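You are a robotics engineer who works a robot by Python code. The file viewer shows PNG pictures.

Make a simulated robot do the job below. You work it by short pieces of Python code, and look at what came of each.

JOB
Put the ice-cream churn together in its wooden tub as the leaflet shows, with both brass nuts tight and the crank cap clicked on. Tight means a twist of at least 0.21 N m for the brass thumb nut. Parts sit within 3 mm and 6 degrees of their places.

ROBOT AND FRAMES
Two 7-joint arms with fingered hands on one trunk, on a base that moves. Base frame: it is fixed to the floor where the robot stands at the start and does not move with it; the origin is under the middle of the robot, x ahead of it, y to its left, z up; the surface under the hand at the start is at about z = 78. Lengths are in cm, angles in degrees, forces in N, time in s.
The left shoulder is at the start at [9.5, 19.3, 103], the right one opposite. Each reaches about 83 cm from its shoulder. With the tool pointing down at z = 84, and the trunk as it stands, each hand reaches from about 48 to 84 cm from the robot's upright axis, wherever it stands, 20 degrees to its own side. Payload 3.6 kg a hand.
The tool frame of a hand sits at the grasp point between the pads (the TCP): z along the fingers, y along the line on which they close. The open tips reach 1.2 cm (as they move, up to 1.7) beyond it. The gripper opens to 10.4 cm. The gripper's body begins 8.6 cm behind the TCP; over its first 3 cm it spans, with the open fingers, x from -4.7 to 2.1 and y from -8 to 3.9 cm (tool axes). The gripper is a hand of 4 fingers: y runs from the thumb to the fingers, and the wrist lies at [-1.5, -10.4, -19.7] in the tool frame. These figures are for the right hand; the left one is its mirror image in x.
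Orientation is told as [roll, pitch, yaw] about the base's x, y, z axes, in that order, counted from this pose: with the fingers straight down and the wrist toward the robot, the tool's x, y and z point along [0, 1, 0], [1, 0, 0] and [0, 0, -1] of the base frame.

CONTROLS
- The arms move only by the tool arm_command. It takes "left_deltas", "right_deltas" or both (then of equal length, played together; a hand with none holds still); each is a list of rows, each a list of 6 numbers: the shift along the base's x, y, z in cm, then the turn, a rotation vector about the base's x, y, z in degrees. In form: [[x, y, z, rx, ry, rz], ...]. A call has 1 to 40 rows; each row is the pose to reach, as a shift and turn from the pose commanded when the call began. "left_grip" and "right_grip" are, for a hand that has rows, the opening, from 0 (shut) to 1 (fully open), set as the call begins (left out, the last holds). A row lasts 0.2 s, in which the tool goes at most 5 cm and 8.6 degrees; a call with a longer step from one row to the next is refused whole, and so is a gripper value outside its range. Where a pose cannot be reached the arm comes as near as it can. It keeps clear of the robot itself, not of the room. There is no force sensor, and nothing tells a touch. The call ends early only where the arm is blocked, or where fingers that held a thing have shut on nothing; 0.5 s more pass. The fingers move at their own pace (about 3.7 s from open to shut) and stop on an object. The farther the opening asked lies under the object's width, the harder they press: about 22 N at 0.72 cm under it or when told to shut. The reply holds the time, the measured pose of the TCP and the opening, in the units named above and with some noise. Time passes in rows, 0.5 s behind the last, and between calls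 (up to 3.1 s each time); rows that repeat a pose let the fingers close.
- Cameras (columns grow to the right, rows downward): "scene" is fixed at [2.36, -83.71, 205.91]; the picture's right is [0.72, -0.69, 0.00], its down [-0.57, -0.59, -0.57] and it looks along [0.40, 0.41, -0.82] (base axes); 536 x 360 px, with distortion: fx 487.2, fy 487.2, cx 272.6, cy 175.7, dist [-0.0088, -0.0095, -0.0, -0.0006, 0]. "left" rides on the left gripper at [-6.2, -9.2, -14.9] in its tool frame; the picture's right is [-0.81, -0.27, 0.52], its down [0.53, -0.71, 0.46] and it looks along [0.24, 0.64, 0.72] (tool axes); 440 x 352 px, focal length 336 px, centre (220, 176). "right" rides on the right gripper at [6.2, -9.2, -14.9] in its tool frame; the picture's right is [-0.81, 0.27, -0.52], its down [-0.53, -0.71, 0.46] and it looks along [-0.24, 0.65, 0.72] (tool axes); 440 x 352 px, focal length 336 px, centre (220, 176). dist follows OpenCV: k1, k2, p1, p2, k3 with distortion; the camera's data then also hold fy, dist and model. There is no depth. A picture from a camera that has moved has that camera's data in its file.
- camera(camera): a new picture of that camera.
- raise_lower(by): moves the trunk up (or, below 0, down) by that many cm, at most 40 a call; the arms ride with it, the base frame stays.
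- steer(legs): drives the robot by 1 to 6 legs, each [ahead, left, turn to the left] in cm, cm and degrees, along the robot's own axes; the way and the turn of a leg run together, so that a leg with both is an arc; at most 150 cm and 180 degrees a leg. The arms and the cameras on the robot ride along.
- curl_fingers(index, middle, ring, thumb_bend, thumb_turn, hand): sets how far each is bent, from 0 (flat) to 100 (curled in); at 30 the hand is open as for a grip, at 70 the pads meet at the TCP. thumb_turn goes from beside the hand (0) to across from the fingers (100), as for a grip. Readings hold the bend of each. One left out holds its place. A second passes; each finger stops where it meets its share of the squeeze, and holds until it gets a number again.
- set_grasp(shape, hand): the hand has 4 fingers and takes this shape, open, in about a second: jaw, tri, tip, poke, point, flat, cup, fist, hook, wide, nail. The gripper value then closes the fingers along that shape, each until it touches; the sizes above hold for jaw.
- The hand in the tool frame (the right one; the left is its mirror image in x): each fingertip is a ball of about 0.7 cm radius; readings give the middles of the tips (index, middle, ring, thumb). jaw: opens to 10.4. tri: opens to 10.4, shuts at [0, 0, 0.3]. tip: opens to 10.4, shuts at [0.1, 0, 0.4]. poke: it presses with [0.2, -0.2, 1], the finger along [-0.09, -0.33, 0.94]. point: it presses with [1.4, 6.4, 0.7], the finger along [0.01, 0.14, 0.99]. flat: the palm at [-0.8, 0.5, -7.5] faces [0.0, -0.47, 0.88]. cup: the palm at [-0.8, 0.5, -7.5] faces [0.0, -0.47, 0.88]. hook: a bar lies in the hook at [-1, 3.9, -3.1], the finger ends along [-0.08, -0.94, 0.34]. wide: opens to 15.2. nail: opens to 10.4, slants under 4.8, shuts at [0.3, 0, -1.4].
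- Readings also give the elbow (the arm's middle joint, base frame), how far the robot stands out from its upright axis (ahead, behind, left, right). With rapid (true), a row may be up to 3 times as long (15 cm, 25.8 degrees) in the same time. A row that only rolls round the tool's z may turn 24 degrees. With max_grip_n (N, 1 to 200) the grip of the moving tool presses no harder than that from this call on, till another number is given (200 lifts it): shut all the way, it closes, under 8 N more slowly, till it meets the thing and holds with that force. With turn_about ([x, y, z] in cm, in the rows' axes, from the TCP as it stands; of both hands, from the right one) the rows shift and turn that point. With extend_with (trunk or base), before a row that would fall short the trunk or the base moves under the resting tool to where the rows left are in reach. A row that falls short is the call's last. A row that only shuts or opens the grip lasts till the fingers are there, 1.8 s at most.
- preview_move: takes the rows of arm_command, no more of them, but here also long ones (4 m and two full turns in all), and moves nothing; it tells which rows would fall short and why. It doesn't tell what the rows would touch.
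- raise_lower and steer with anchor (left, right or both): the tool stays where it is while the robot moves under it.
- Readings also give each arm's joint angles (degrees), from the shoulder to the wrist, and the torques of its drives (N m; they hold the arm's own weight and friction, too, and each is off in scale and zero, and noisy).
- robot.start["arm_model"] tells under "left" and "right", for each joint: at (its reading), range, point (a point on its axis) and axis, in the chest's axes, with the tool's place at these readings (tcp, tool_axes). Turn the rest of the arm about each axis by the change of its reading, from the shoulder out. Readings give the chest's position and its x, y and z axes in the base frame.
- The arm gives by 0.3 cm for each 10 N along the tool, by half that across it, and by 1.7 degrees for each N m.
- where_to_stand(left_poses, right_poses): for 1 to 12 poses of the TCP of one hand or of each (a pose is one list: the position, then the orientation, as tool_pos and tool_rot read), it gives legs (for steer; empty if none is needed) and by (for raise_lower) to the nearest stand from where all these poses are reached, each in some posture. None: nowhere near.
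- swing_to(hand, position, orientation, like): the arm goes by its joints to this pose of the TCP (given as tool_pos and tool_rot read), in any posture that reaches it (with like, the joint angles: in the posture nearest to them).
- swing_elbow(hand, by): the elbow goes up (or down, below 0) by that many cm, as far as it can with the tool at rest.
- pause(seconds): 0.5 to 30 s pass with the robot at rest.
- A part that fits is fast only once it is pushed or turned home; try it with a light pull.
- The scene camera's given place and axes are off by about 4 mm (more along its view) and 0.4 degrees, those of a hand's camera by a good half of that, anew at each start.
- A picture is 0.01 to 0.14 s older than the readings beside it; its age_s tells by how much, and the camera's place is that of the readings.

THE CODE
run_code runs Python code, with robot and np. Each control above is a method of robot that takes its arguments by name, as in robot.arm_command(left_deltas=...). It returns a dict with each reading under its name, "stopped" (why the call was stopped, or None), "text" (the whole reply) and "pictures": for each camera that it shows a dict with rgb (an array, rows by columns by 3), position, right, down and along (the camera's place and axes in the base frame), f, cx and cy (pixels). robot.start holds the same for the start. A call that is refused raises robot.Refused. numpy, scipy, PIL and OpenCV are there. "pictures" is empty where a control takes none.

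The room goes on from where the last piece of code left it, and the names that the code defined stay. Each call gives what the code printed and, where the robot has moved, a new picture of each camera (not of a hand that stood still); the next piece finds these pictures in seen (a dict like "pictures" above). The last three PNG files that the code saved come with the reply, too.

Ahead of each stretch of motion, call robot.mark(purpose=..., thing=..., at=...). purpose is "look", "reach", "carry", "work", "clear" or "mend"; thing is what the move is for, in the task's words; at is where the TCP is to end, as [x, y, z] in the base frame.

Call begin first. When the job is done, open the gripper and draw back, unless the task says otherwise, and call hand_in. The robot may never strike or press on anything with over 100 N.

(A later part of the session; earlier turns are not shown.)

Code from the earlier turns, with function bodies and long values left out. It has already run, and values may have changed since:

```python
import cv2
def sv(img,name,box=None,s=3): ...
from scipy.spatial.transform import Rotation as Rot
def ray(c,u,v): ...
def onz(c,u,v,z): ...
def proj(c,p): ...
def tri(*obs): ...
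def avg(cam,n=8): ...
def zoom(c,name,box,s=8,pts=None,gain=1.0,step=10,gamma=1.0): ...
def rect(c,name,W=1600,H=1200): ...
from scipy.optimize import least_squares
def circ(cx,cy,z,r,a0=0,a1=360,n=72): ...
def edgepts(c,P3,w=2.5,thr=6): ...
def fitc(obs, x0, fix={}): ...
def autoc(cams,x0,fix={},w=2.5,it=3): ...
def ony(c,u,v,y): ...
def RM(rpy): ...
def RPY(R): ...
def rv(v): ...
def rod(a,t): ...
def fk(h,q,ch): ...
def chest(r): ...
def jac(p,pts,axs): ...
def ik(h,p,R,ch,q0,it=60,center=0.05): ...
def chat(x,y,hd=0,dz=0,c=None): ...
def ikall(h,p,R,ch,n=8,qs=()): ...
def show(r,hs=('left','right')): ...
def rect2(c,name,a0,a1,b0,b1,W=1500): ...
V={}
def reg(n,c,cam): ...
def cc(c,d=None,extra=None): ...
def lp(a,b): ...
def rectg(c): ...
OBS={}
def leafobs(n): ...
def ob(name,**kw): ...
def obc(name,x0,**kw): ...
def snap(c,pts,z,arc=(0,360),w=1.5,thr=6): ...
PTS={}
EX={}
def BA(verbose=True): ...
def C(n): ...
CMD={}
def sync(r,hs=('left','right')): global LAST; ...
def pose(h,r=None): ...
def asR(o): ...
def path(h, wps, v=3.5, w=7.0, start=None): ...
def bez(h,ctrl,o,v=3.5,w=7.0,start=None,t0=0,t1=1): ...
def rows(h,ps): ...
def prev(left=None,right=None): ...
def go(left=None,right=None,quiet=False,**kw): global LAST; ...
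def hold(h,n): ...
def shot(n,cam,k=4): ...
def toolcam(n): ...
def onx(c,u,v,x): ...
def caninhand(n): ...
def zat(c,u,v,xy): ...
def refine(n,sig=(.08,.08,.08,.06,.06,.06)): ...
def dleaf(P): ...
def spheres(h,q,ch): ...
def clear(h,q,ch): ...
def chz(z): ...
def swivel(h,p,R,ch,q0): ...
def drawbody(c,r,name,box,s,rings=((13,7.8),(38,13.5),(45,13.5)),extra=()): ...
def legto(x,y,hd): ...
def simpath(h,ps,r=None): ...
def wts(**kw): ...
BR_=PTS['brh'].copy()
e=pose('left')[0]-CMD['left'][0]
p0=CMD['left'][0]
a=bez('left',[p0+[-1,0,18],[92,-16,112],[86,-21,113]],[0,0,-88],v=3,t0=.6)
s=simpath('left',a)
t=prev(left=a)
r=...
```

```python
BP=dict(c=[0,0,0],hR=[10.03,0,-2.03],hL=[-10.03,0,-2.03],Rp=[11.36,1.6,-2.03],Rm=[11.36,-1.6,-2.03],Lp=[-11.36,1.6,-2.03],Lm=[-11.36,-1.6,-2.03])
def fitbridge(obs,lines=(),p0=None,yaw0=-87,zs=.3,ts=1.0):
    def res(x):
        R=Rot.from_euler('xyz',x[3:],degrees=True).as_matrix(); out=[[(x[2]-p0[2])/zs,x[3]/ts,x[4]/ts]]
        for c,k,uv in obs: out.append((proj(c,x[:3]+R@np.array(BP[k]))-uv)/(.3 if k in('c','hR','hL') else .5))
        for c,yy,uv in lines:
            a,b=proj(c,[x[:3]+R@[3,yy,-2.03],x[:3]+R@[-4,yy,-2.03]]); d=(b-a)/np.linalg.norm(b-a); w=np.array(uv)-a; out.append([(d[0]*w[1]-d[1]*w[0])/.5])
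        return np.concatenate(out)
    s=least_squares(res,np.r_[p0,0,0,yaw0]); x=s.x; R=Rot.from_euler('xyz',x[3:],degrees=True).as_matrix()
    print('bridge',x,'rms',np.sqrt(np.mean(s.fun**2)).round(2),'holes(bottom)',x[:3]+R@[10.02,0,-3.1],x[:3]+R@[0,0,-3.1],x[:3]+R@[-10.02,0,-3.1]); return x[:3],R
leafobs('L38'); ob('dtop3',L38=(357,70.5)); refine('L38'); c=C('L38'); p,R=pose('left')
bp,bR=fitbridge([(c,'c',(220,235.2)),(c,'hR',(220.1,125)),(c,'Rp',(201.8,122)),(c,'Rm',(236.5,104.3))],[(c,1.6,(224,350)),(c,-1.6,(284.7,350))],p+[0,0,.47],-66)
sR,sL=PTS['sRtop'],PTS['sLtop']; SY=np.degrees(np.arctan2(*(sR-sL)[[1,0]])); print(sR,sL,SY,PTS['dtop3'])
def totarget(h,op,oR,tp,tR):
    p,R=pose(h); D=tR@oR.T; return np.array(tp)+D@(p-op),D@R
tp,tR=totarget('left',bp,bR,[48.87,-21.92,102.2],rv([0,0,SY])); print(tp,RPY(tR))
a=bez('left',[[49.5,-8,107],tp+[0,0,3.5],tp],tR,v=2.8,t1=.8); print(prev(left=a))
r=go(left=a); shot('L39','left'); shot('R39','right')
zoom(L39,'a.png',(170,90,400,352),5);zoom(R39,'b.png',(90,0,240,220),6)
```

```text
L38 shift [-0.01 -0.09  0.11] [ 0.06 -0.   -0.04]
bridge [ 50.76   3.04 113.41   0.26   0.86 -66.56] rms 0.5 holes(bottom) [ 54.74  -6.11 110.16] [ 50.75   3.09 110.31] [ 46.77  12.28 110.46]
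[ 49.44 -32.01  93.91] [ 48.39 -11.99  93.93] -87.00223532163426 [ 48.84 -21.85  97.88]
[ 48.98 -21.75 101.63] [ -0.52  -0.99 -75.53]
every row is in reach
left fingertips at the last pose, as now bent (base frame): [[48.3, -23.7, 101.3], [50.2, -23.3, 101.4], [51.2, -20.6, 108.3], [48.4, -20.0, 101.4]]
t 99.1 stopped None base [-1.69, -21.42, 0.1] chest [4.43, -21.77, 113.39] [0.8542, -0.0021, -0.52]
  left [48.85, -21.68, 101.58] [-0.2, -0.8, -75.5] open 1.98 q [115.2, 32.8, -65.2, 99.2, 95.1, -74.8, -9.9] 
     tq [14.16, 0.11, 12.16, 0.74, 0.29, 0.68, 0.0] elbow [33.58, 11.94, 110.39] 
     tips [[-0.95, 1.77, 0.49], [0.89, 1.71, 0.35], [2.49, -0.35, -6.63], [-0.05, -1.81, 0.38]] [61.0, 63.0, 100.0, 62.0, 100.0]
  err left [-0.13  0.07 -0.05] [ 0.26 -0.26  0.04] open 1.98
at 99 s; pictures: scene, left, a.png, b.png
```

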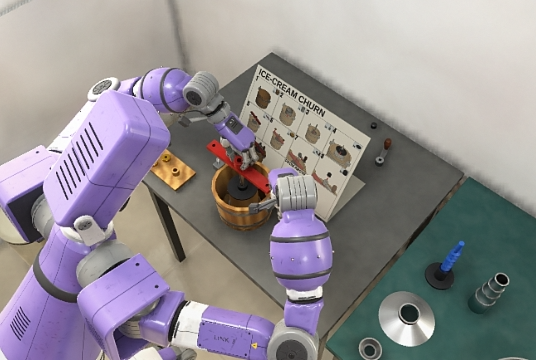

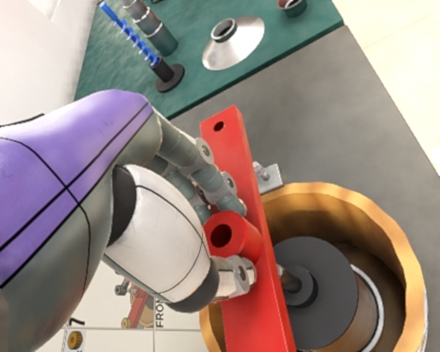

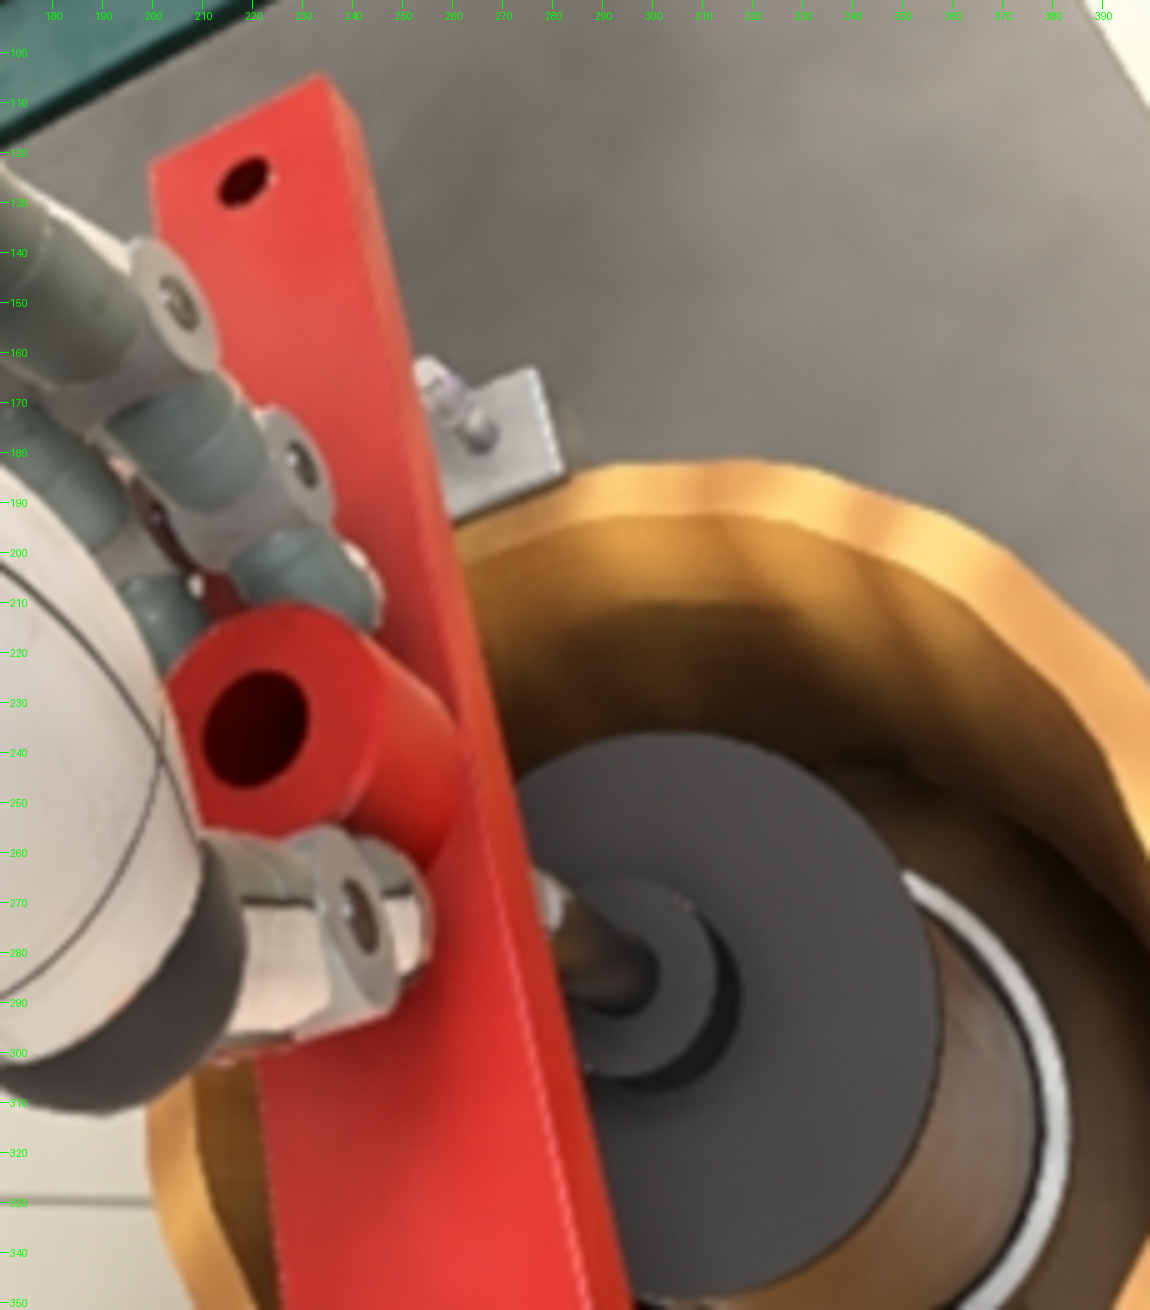

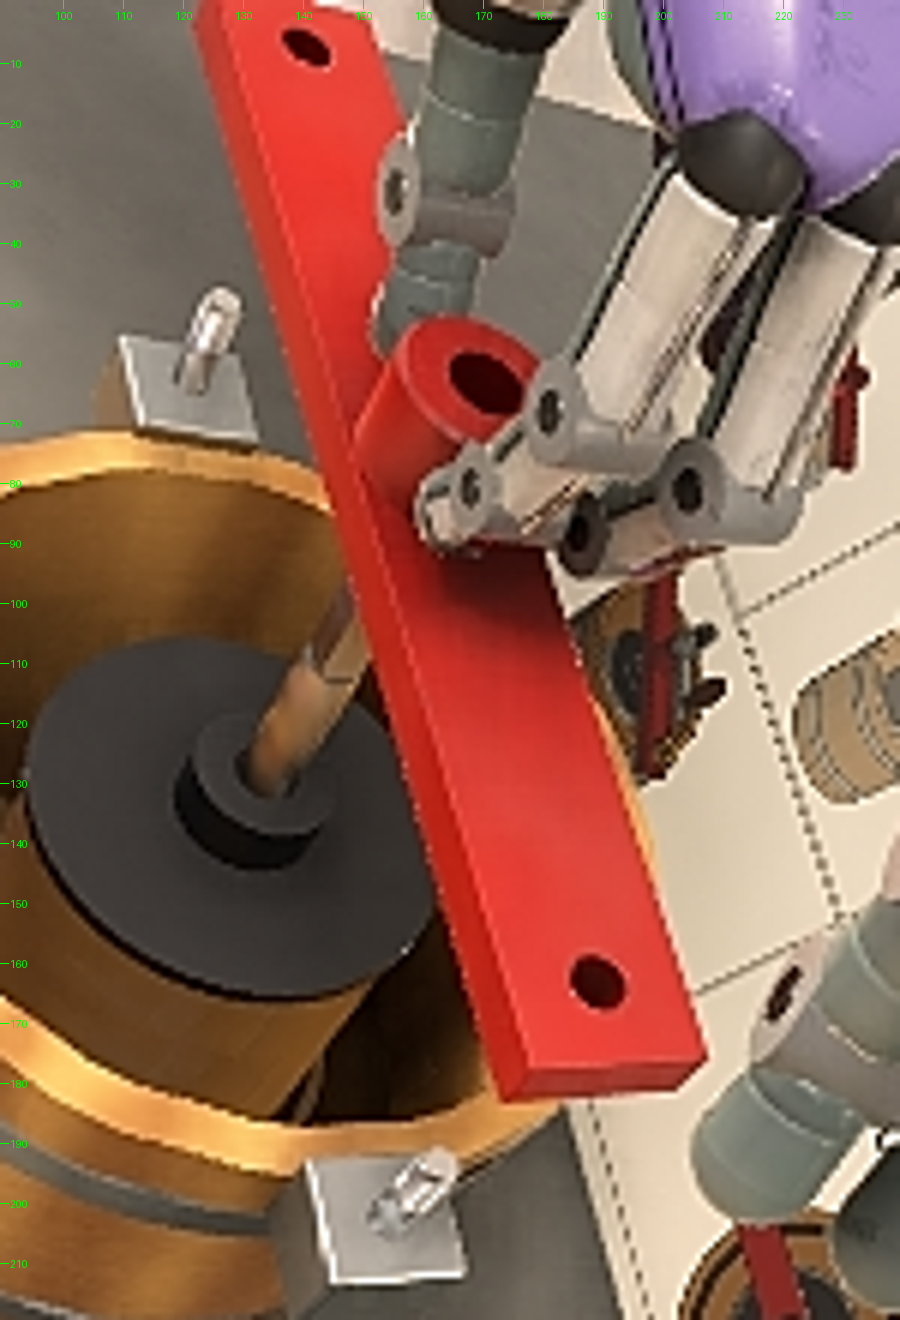

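```python
def track(a,b,uv,guess=None,h=7,m=6,minc=.85):
    A=np.asarray(a['rgb'],np.float32);B=np.asarray(b['rgb'],np.float32); g=np.array(uv if guess is None else guess,float)
    Tm=cv2.getRectSubPix(A,(2*h+1,2*h+1),tuple(map(float,uv))); gi=np.round(g); I=cv2.getRectSubPix(B,(2*(h+m)+1,)*2,tuple(map(float,gi)))
    M=cv2.matchTemplate(I,Tm,cv2.TM_CCOEFF_NORMED); _,mx,_,(px,py)=cv2.minMaxLoc(M)
    if mx<minc or px in(0,2*m) or py in(0,2*m): return None
    dx=.5*(M[py,px-1]-M[py,px+1])/(M[py,px-1]-2*mx+M[py,px+1]); dy=.5*(M[py-1,px]-M[py+1,px])/(M[py-1,px]-2*mx+M[py+1,px])
    return gi+[px-m+dx,py-m+dy]
def autoobs(n,ref):
    cnt=0
    for k in OBS:
        if ref in OBS[k] and k in PTS and k not in GONE:
            g=proj(cc(V[n]),PTS[k]); t=track(V[ref],V[n],OBS[k][ref],g,minc=.9)
            if t is not None: OBS[k][n]=t; cnt+=1
    print(n,cnt,'points'); refine(n)
GONE={'lidh','dtop','dtop2','brh','bre','brc'}
def blob(c,uv,rad,ch=0):
    g=np.asarray(c['rgb'],float)[...,ch]; uv=np.array(uv,float); Y,X=np.mgrid[:g.shape[0],:g.shape[1]]
    for i in range(4):
        m=np.hypot(X-uv[0],Y-uv[1])<rad; lo,hi=np.percentile(g[m],10),np.percentile(g[m],75); w=np.clip(((hi-g)/(hi-lo)-.3)/.4,0,1)*m
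        uv=np.array([(w*X).sum(),(w*Y).sum()])/w.sum()
    return uv
autoobs('R39','R31')
ob('sRtop',L39=(255,163.6)); ob('bR3',L39=(276.7,162.5)); ob('bR4',L39=(283,184.3))
obc('lid2',0,L39=snap(L39,[(276,243),(303,235.7),(330,243),(349,263)],89.5,(-130,-50),w=1)); refine('L39')
def bobs(l,r_,gl,gr):
    o=[(C(l),k,blob(V[l],uv,16 if k=='c' else 9)) for k,uv in gl.items()]+[(C(r_),k,blob(V[r_],uv,9 if k=='c' else 7)) for k,uv in gr.items()]; print([(k,uv) for _,k,uv in o]); return o
o=bobs('L39','R39',dict(c=(220.5,235),hR=(218,125.7)),dict(c=(170.5,63),hR=(189,163),hL=(140.5,7.3)))
p,R=pose('left'); bp,bR=fitbridge(o+[(C('R39'),'Rp',(207.5,175.3)),(C('R39'),'Rm',(178,177.3)),(C('L39'),'Rp',(199,122.5)),(C('L39'),'Rm',(234.3,104.3))],[],p+[0,0,.55],ts=3)
print(sR,PTS['dtop3'],sL)
```

```text
R39 5 points
R39 shift [-0.06  0.01 -0.02] [ 0.01 -0.02  0.02]
L39 shift [ 0.07 -0.05  0.07] [ 0.01 -0.03 -0.03]
[('c', array([220.62, 235.43])), ('hR', array([218.36, 126.02])), ('c', array([170.82,  63.55])), ('hR', array([189.14, 163.28])), ('hL', array([140.65,   7.43]))]
bridge [ 48.74 -21.8  102.2   -0.18  -0.15 -85.83] rms 0.54 holes(bottom) [ 49.46 -31.8   99.13] [ 48.73 -21.8   99.1 ] [ 48.   -11.81  99.07]
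[ 49.44 -32.01  93.91] [ 48.84 -21.85  97.88] [ 48.39 -11.99  93.93]
at 99 s; pictures: none, as the robot has not moved
```

```python
def rel(h,op,oR):
    p,R=pose(h); return R.T@(op-p),R.T@oR
def objnow(h,rl):
    p,R=pose(h); return p+R@rl[0],R@rl[1]
def cmdfor(h,op,oR,tp,tR,k=1.0):
    # commanded pose that moves the object from its measured pose to the target; k<1 trusts the present tracking error less
    p,R=pose(h); D=tR@oR.T; P=np.array(tp)+D@(p-op); e=p-CMD[h][0]
    return P-k*e,D@CMD[h][1]
RB=rv([0,0,SY]); rl=rel('left',bp,bR)
tp,tR=cmdfor('left',bp,bR,[48.84,-21.86,100.1],RB,.5)
r=go(left=path('left',[(tp+[0,0,1.3],tR,.8),(tp,tR,.5)]))
op,oR=objnow('left',rl); print(op)
tp,tR=cmdfor('left',op,oR,[48.85,-21.88,98.9],RB,.7)
r=go(left=path('left',[(tp+[0,0,1],tR,.3),(tp,tR,.35)]))
op,oR=objnow('left',rl); print(op)
if pose('left')[0][2]-CMD['left'][0][2]<.25:
    tp,tR=cmdfor('left',op,oR,[48.87,-21.92,97.3],RB,.7)
    r=go(left=path('left',[(tp,tR,.45)]))
shot('L40','left'); shot('R40','right'); op,oR=objnow('left',rl); print(op)
zoom(L40,'a.png',(170,90,400,352),4);zoom(R40,'b.png',(90,20,240,230),5.5)
```

```text
t 100.4 stopped None base [-1.69, -21.42, 0.1] chest [4.44, -21.78, 113.39] [0.8541, -0.0021, -0.52]
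  left [49.12, -21.69, 99.45] [-0.5, -0.8, -76.5] open 1.98 q [112.7, 33.0, -65.8, 99.3, 93.8, -73.3, -11.9] 
     tq [14.67, 0.22, 12.08, 1.2, 0.25, 0.69, 0.04] elbow [33.74, 12.1, 109.06] 
     tips [[-0.95, 1.77, 0.49], [0.89, 1.71, 0.35], [2.49, -0.35, -6.63], [-0.05, -1.81, 0.38]] [61.0, 63.0, 100.0, 62.0, 100.0]
  err left [ 0.1   0.09 -0.06] [0.03 0.19 0.21] open 1.98
[ 49.01 -21.8  100.07]
t 101.7 stopped None base [-1.69, -21.42, 0.1] chest [4.43, -21.78, 113.39] [0.8542, -0.0021, -0.52]
  left [48.74, -21.84, 98.36] [0.0, -0.5, -77.0] open 1.98 q [111.5, 33.2, -66.3, 100.2, 92.7, -72.6, -12.3] 
     tq [14.53, -0.13, 11.74, 1.25, 0.24, 0.7, 0.15] elbow [33.84, 12.37, 108.64] 
     tips [[-0.95, 1.77, 0.49], [0.89, 1.71, 0.35], [2.49, -0.35, -6.63], [-0.05, -1.81, 0.38]] [61.0, 63.0, 100.0, 62.0, 100.0]
  err left [-0.16 -0.01  0.04] [ 0.22  0.24 -0.11] open 1.98
[ 48.63 -21.96  98.98]
t 102.9 stopped None base [-1.69, -21.42, 0.1] chest [4.43, -21.79, 113.39] [0.8542, -0.0021, -0.52]
  left [49.03, -21.77, 96.84] [0.3, -0.9, -76.6] open 1.95 q [109.6, 33.7, -66.8, 100.7, 91.0, -70.9, -12.7] 
     tq [14.43, 0.07, 12.21, 1.54, 0.32, 0.65, 0.05] elbow [33.09, 12.53, 107.69] 
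     tips [[-0.86, 1.8, 0.4], [0.94, 1.74, 0.38], [2.49, -0.35, -6.63], [-0.05, -1.81, 0.38]] [61.0, 62.0, 100.0, 62.0, 100.0]
  err left [-0.06  0.03  0.19] [ 0.08 -0.1  -0.03] open 1.95
[ 48.91 -21.88  97.46]
at 103 s; pictures: scene, left, a.png, b.png
```

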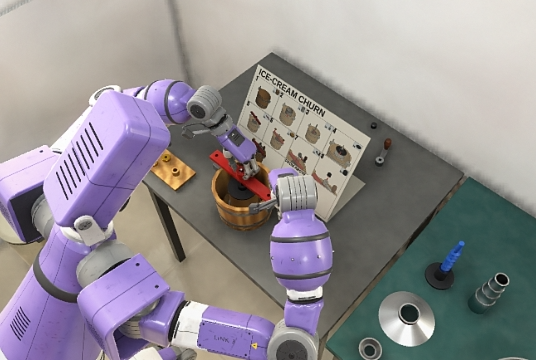

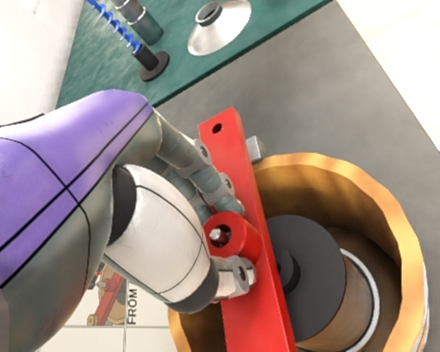

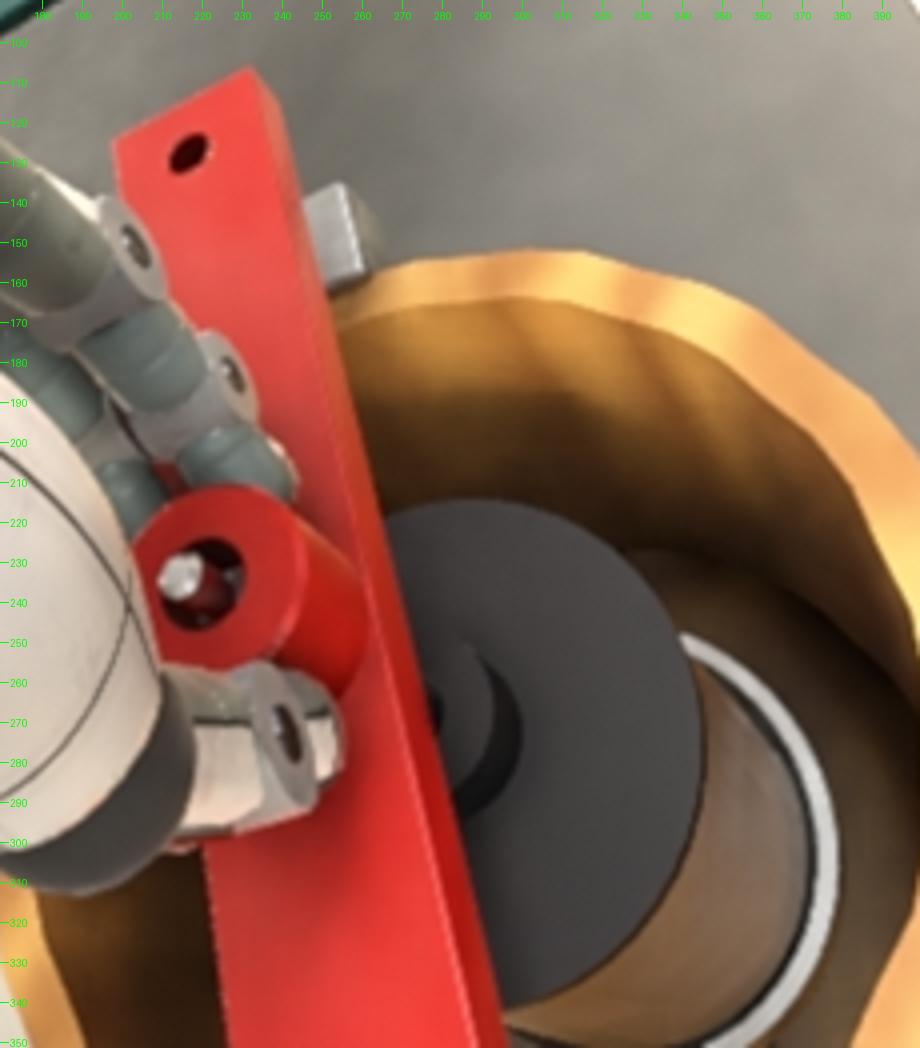

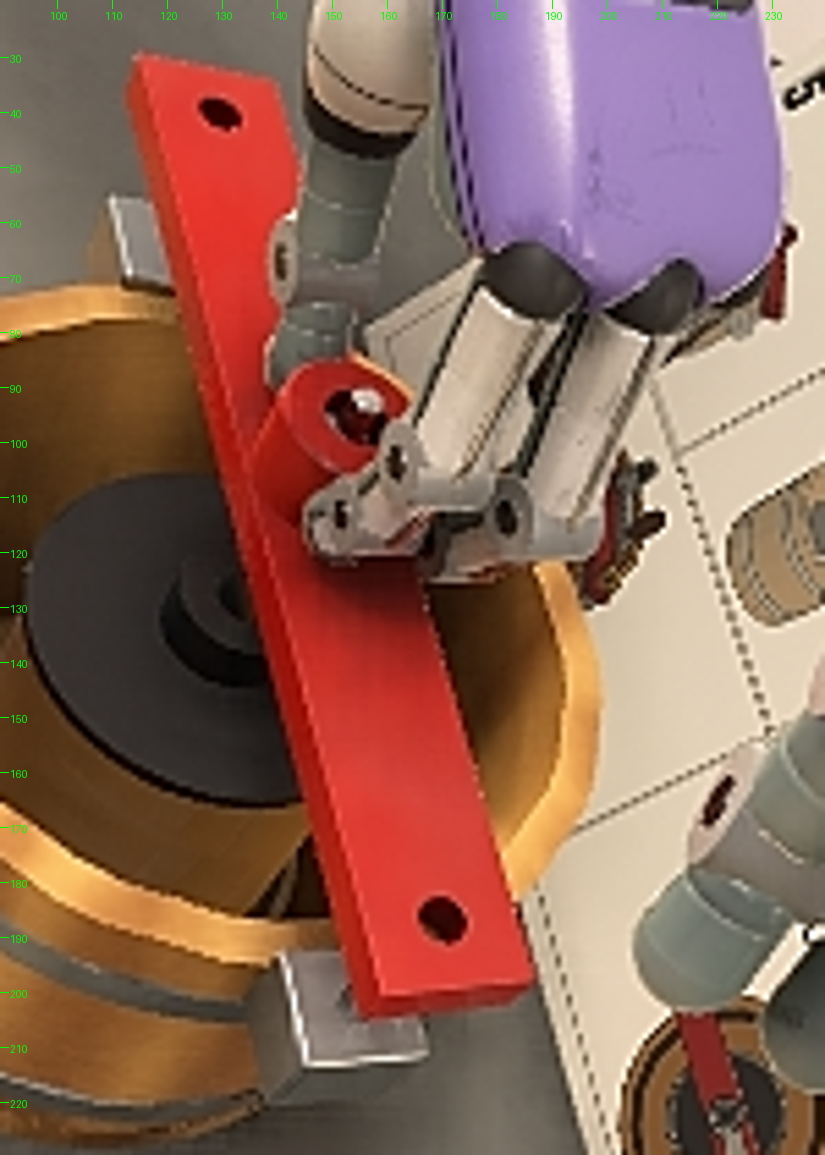

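```python
def cam_static(n,ref):
    # same camera, (nearly) same place: carry the landmark points over by tracking stable image patches
    sh=[t-np.array(uv) for uv in [(76,66),(16,58),(45,33),(236,33),(265,40),(108,57),(144,212)] for t in [track(V[ref],V[n],uv,minc=.93)] if t is not None]
    sh=np.median(sh,0); c=C(ref); o=dict(c); o['cx']=c['cx']+sh[0]; o['cy']=c['cy']+sh[1]; o['rgb']=V[n]['rgb']; print(n,'image shift',sh); return o
cr=cam_static('R40','R39')
ob('bR3',L40=(254.7,134.7)); ob('bR4',L40=(261.3,157.3)); obc('ring',0,L40=snap(L40,[(342,248),(362,264),(375,285),(379,305),(372,330),(356,349)],80.4,(140,230),w=1.2)); refine('L40'); cl=C('L40')
o=[(cl,'hR',blob(L40,(216.5,127.7),9)),(cr,'hR',blob(R40,(169.8,186.5),7)),(cr,'hL',blob(R40,(129.5,40.3),6)),(cl,'Rp',(197.3,124.7)),(cl,'Rm',(232.3,106)),(cr,'Rp',(186.7,197.7)),(cr,'Lm',(114,29.3)),(cl,'c',(220,235.3))]
p,R=pose('left'); bp,bR=fitbridge(o,[(cl,1.6,(226.7,350)),(cl,-1.6,(288.7,350))],p+[0,0,.6],ts=3); print(sR,sL)
```

```text
R40 image shift [-0.01 -0.1 ]
L40 shift [ 0.05 -0.05  0.12] [ 0.01 -0.02  0.02]
bridge [ 48.96 -21.89  97.36   0.9    0.26 -85.98] rms 0.68 holes(bottom) [ 49.71 -31.87  94.22] [ 49.   -21.88  94.26] [ 48.3  -11.88  94.31]
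[ 49.44 -32.01  93.91] [ 48.39 -11.99  93.93]
at 103 s; pictures: none, as the robot has not moved
```

```python
tp,tR=cmdfor('left',bp,bR,[48.915,-22.0,97.25],RB,1.0); tp[2]=CMD['left'][0][2]-.05
r=go(left=path('left',[(tp,tR,.1)]))
def measure_bridge(k):
    global bp,bR
    l,r_=f'L{k}',f'R{k}'; shot(l,'left'); shot(r_,'right'); cr=cam_static(r_,'R39'); EX[l]=EX['L40']; cl=C(l)
    op,oR=objnow('left',rl)
    g=lambda c,kk: proj(c,op+oR@np.array(BP[kk]))
    o=[(cl,'hR',blob(V[l],g(cl,'hR'),9)),(cr,'hR',blob(V[r_],g(cr,'hR'),7)),(cr,'hL',blob(V[r_],g(cr,'hL'),6))]
    for c,ref,kk,uv in [(cl,L40,'Rp',(197.3,124.7)),(cl,L40,'Rm',(232.3,106)),(cr,R40,'Rp',(186.7,197.7)),(cr,R40,'Lm',(114,29.3))]:
        t=track(ref,c,uv,g(c,kk),h=5)
        if t is not None: o.append((cl if c is cl else cr,kk,t))
    bp,bR=fitbridge(o,[],op,ts=1.5)
    zoom(V[l],'a.png',(170,90,400,352),4);zoom(V[r_],'b.png',(90,20,240,230),5.5,pts=[x[2] for x in o if x[0] is cr])
measure_bridge(41)
```

```text
t 103.7 stopped None base [-1.69, -21.42, 0.1] chest [4.43, -21.77, 113.39] [0.8542, -0.0021, -0.52]
  left [49.02, -21.86, 96.65] [-0.8, -1.0, -77.5] open 1.95 q [109.2, 33.3, -66.5, 99.4, 92.4, -71.2, -14.4] 
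     tq [14.74, 0.43, 12.1, 1.55, 0.32, 0.67, 0.08] elbow [33.42, 12.2, 107.55] 
     tips [[-0.86, 1.8, 0.4], [0.94, 1.74, 0.38], [2.49, -0.35, -6.63], [-0.05, -1.81, 0.38]] [61.0, 62.0, 100.0, 62.0, 100.0]
  err left [-0.03  0.05  0.05] [0.05 0.06 0.07] open 1.95
R41 image shift [ 0.02 -0.05]
bridge [ 48.92 -21.91  97.06   0.76   0.12 -86.67] rms 0.73 holes(bottom) [ 49.54 -31.9   93.94] [ 48.96 -21.9   93.96] [ 48.38 -11.89  93.99]
at 104 s; pictures: scene, a.png, b.png
```

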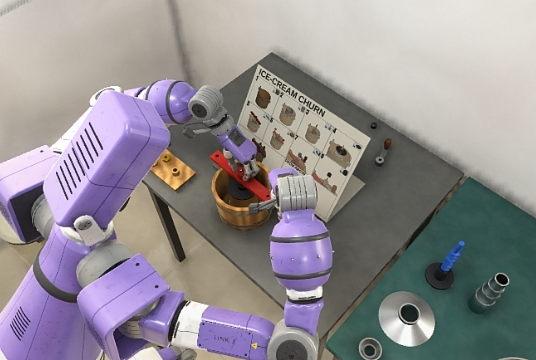

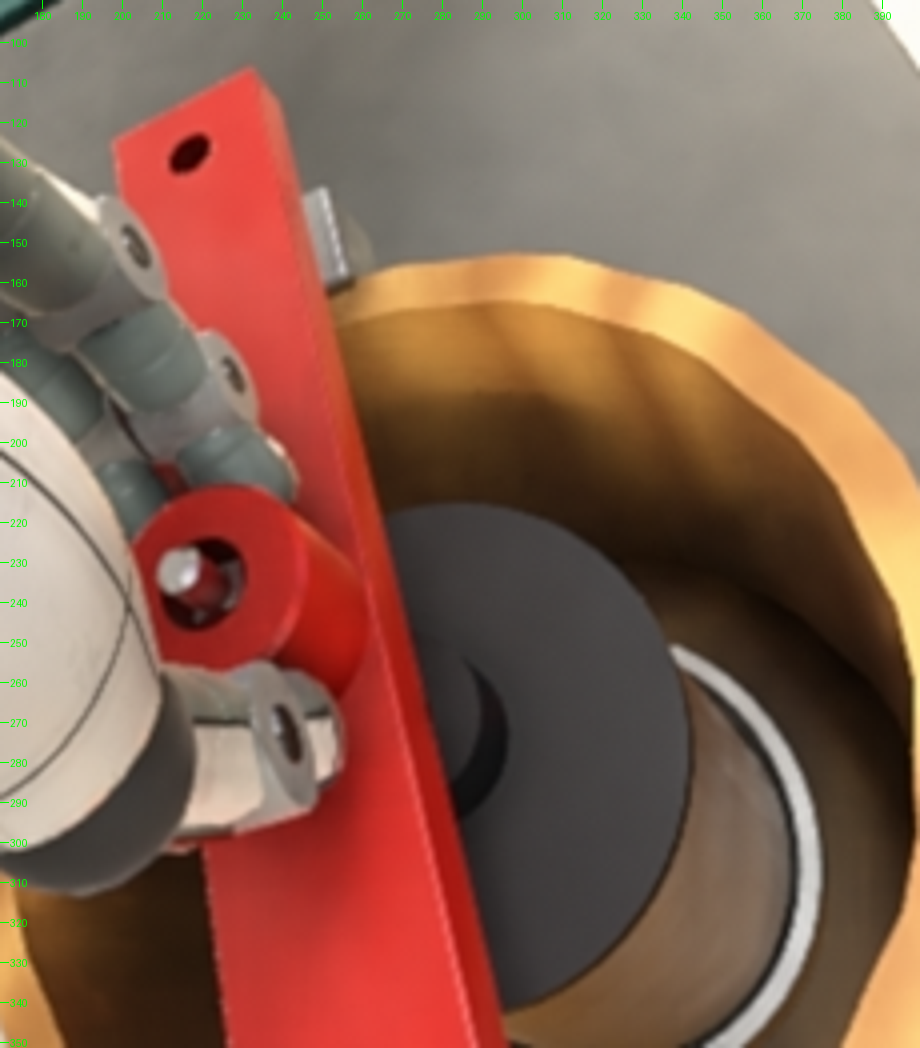

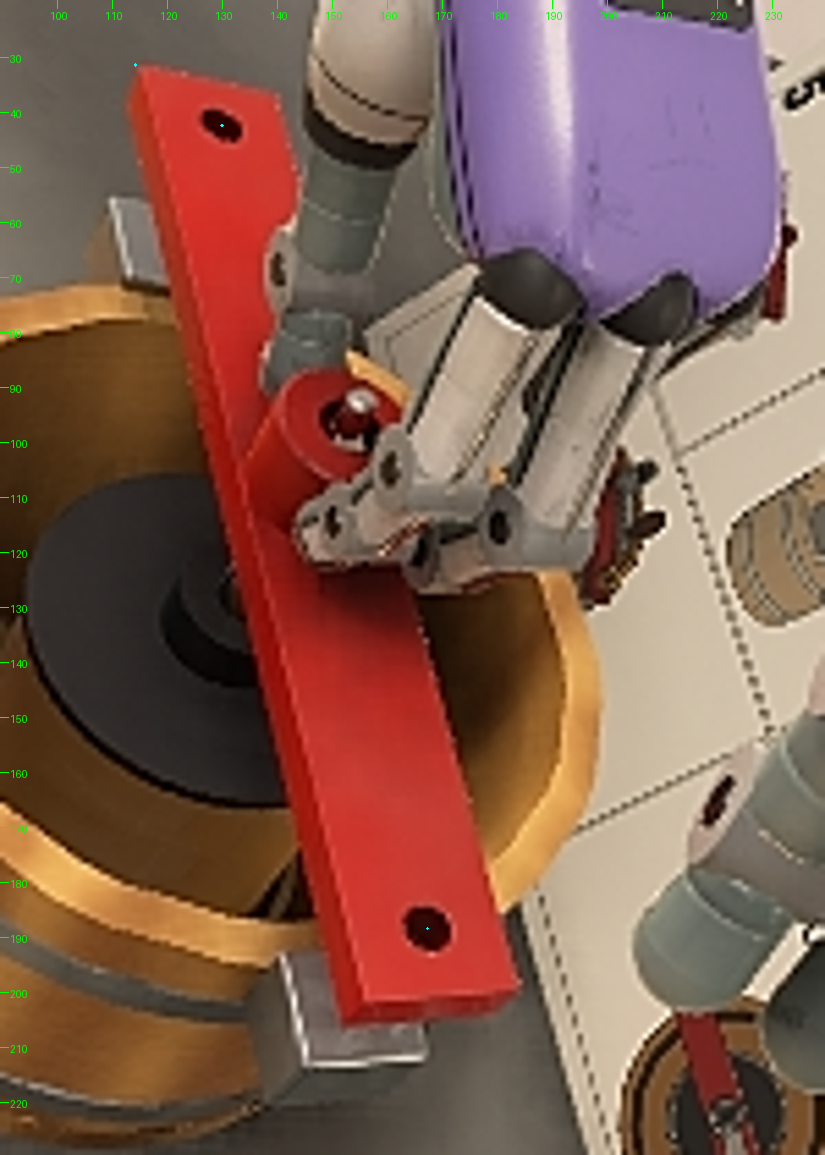

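```python
p0,R0_=CMD['left']; R1_=rv([0,0,-.3])@R0_
r=go(left=[(p0+[-.05,-.1,0],R1_),(p0+[-.05,-.1,-.25],R1_),(p0+[-.05,-.1,-.5],R1_),(p0+[-.05,-.1,-.75],R1_)])
measure_bridge(42)
```

```text
t 104.7 stopped None base [-1.69, -21.42, 0.1] chest [4.27, -21.86, 113.34] [0.8546, -0.0021, -0.5193]
  left [48.89, -22.05, 96.73] [-0.6, -1.4, -78.0] open 1.95 q [108.9, 33.2, -66.4, 99.6, 92.3, -71.0, -14.7] 
     tq [9.46, 0.19, 5.3, 1.21, 0.11, -0.13, -0.03] elbow [33.19, 12.29, 107.59] 
     tips [[-0.86, 1.8, 0.4], [0.91, 1.82, 0.31], [2.49, -0.35, -6.63], [-0.04, -1.8, 0.32]] [61.0, 62.0, 100.0, 62.0, 100.0]
  err left [-0.11 -0.04  0.88] [-0.3  -0.22 -0.12] open 1.95
R42 image shift [0.1  0.02]
bridge [ 48.85 -22.07  97.18   1.04  -0.04 -89.53] rms 0.82 holes(bottom) [ 48.99 -32.09  94.09] [ 48.91 -22.07  94.08] [ 48.83 -12.05  94.07]
at 105 s; pictures: scene, a.png, b.png
```

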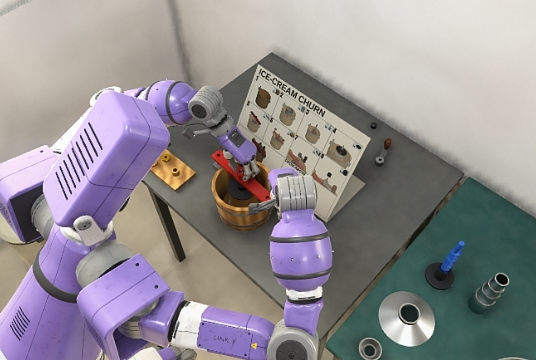

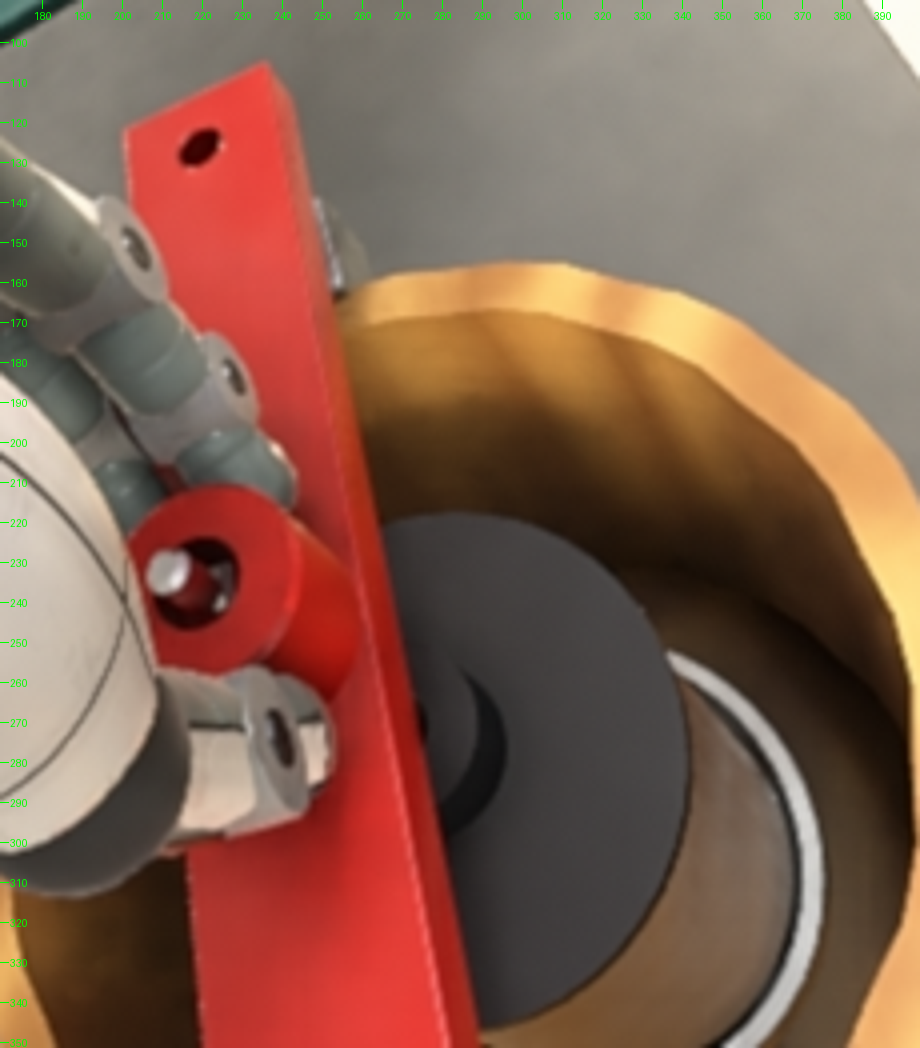

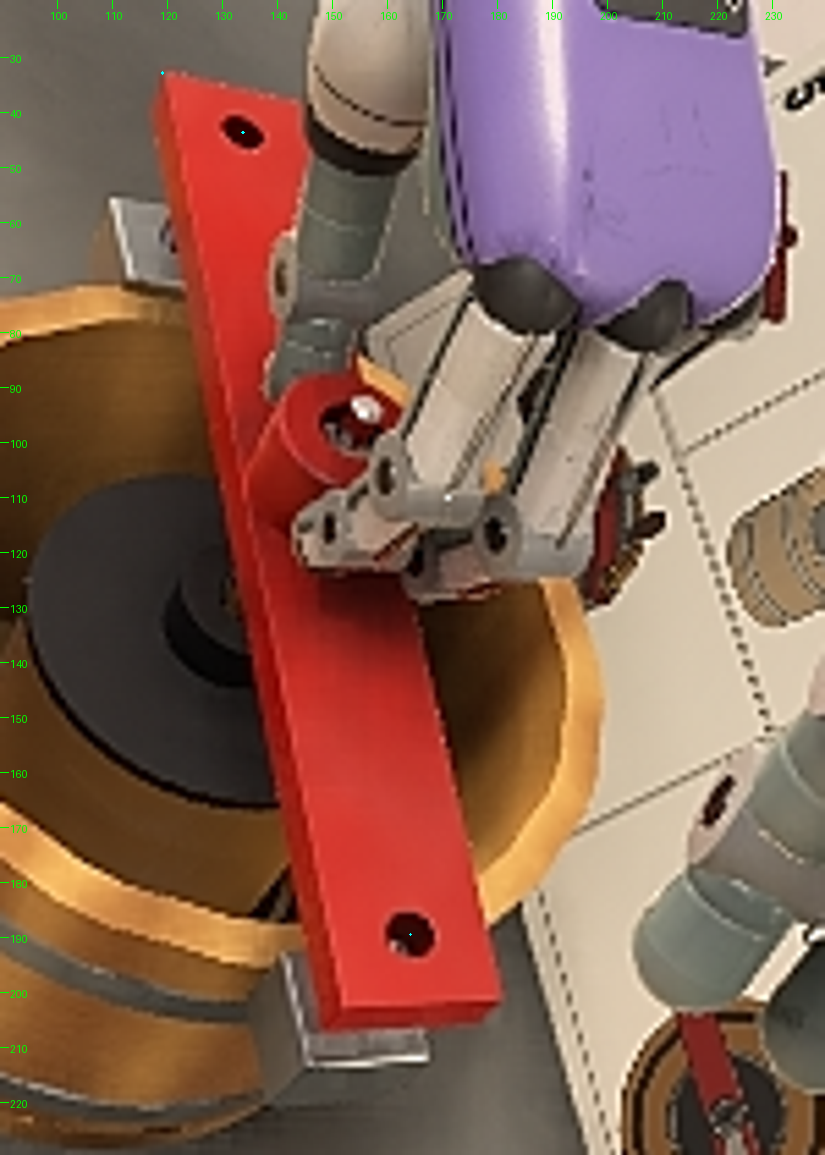

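```python
p0,R0_=CMD['left']; R1_=rv([0,0,2.3])@R0_
r=go(left=[(p0+[0,0,.6],R0_),(p0+[0,0,.95],rv([0,0,1])@R0_),(p0+[-.03,.02,.95],R1_)])
measure_bridge(43)
```

```text
t 105.8 stopped None base [-1.69, -21.42, 0.1] chest [4.34, -21.75, 113.36] [0.8548, -0.0021, -0.519]
  left [48.77, -21.95, 96.67] [-0.9, -0.9, -75.8] open 1.91 q [109.8, 33.7, -67.5, 100.8, 91.4, -70.3, -11.3] 
     tq [14.84, -0.57, 12.26, 1.18, 0.32, 0.62, 0.13] elbow [33.05, 12.43, 107.86] 
     tips [[-0.9, 1.67, 0.35], [0.89, 1.71, 0.42], [2.49, -0.35, -6.63], [0.0, -1.89, 0.26]] [61.0, 62.0, 100.0, 62.0, 100.0]
  err left [-0.2   0.04 -0.13] [ 0.12  0.18 -0.23] open 1.91
R43 image shift [ 0.14 -0.19]
bridge [ 48.68 -22.05  97.34   0.35  -0.26 -86.89] rms 0.79 holes(bottom) [ 49.24 -32.07  94.28] [ 48.7  -22.06  94.24] [ 48.15 -12.06  94.19]
at 106 s; pictures: scene, a.png, b.png
```

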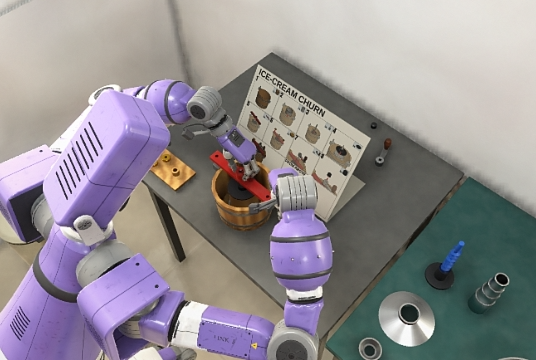

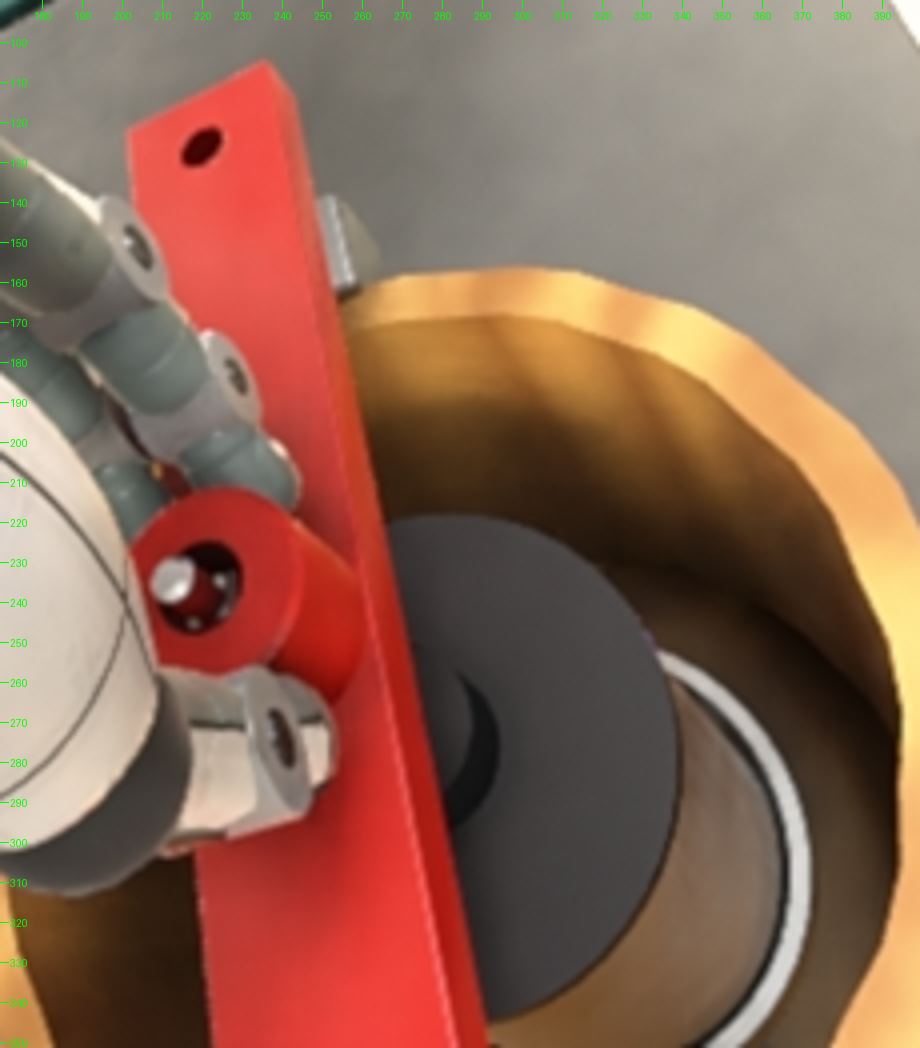

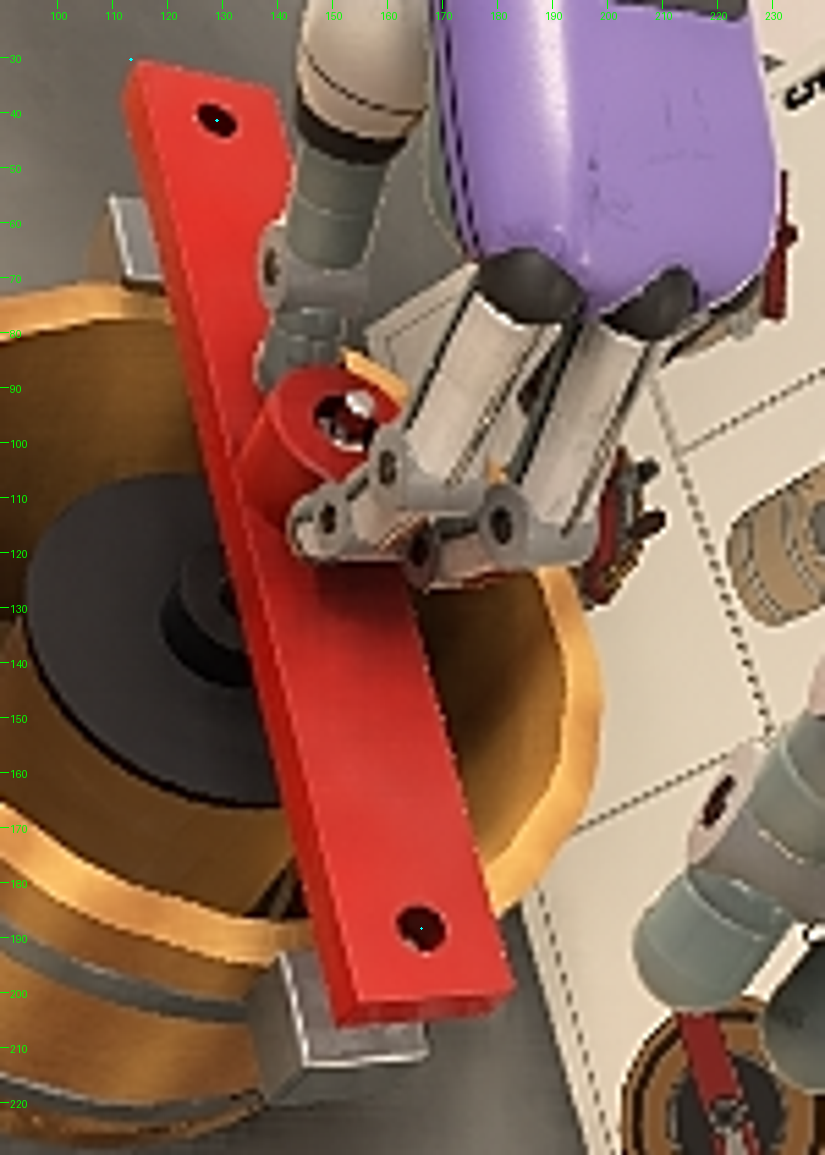

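```python
p0,R0_=CMD['left']
r=go(left=[(p0+[.11,.03,0],R0_),(p0+[.11,.03,-.25],R0_),(p0+[.11,.03,-.5],R0_)])
measure_bridge(44)
```

```text
t 106.6 stopped None base [-1.69, -21.42, 0.1] chest [4.29, -21.74, 113.37] [0.8551, -0.0021, -0.5185]
  left [48.87, -22.07, 96.77] [-0.7, -1.2, -75.7] open 1.87 q [109.5, 33.6, -67.5, 100.4, 91.2, -70.1, -11.6] 
     tq [12.4, -0.24, 8.63, 1.19, 0.17, 0.27, 0.07] elbow [33.37, 12.4, 107.72] 
     tips [[-0.9, 1.67, 0.35], [0.96, 1.69, 0.28], [2.49, -0.35, -6.63], [-0.03, -1.91, 0.35]] [62.0, 63.0, 100.0, 62.0, 100.0]
  err left [-0.21 -0.11  0.47] [-0.12 -0.09 -0.13] open 1.87
R44 image shift [0.07 0.  ]
bridge [ 48.83 -22.04  97.15   1.44  -0.09 -85.35] rms 0.54 holes(bottom) [ 49.72 -32.02  94.06] [ 48.91 -22.04  94.05] [ 48.1  -12.05  94.03]
at 107 s; pictures: scene, a.png, b.png
```

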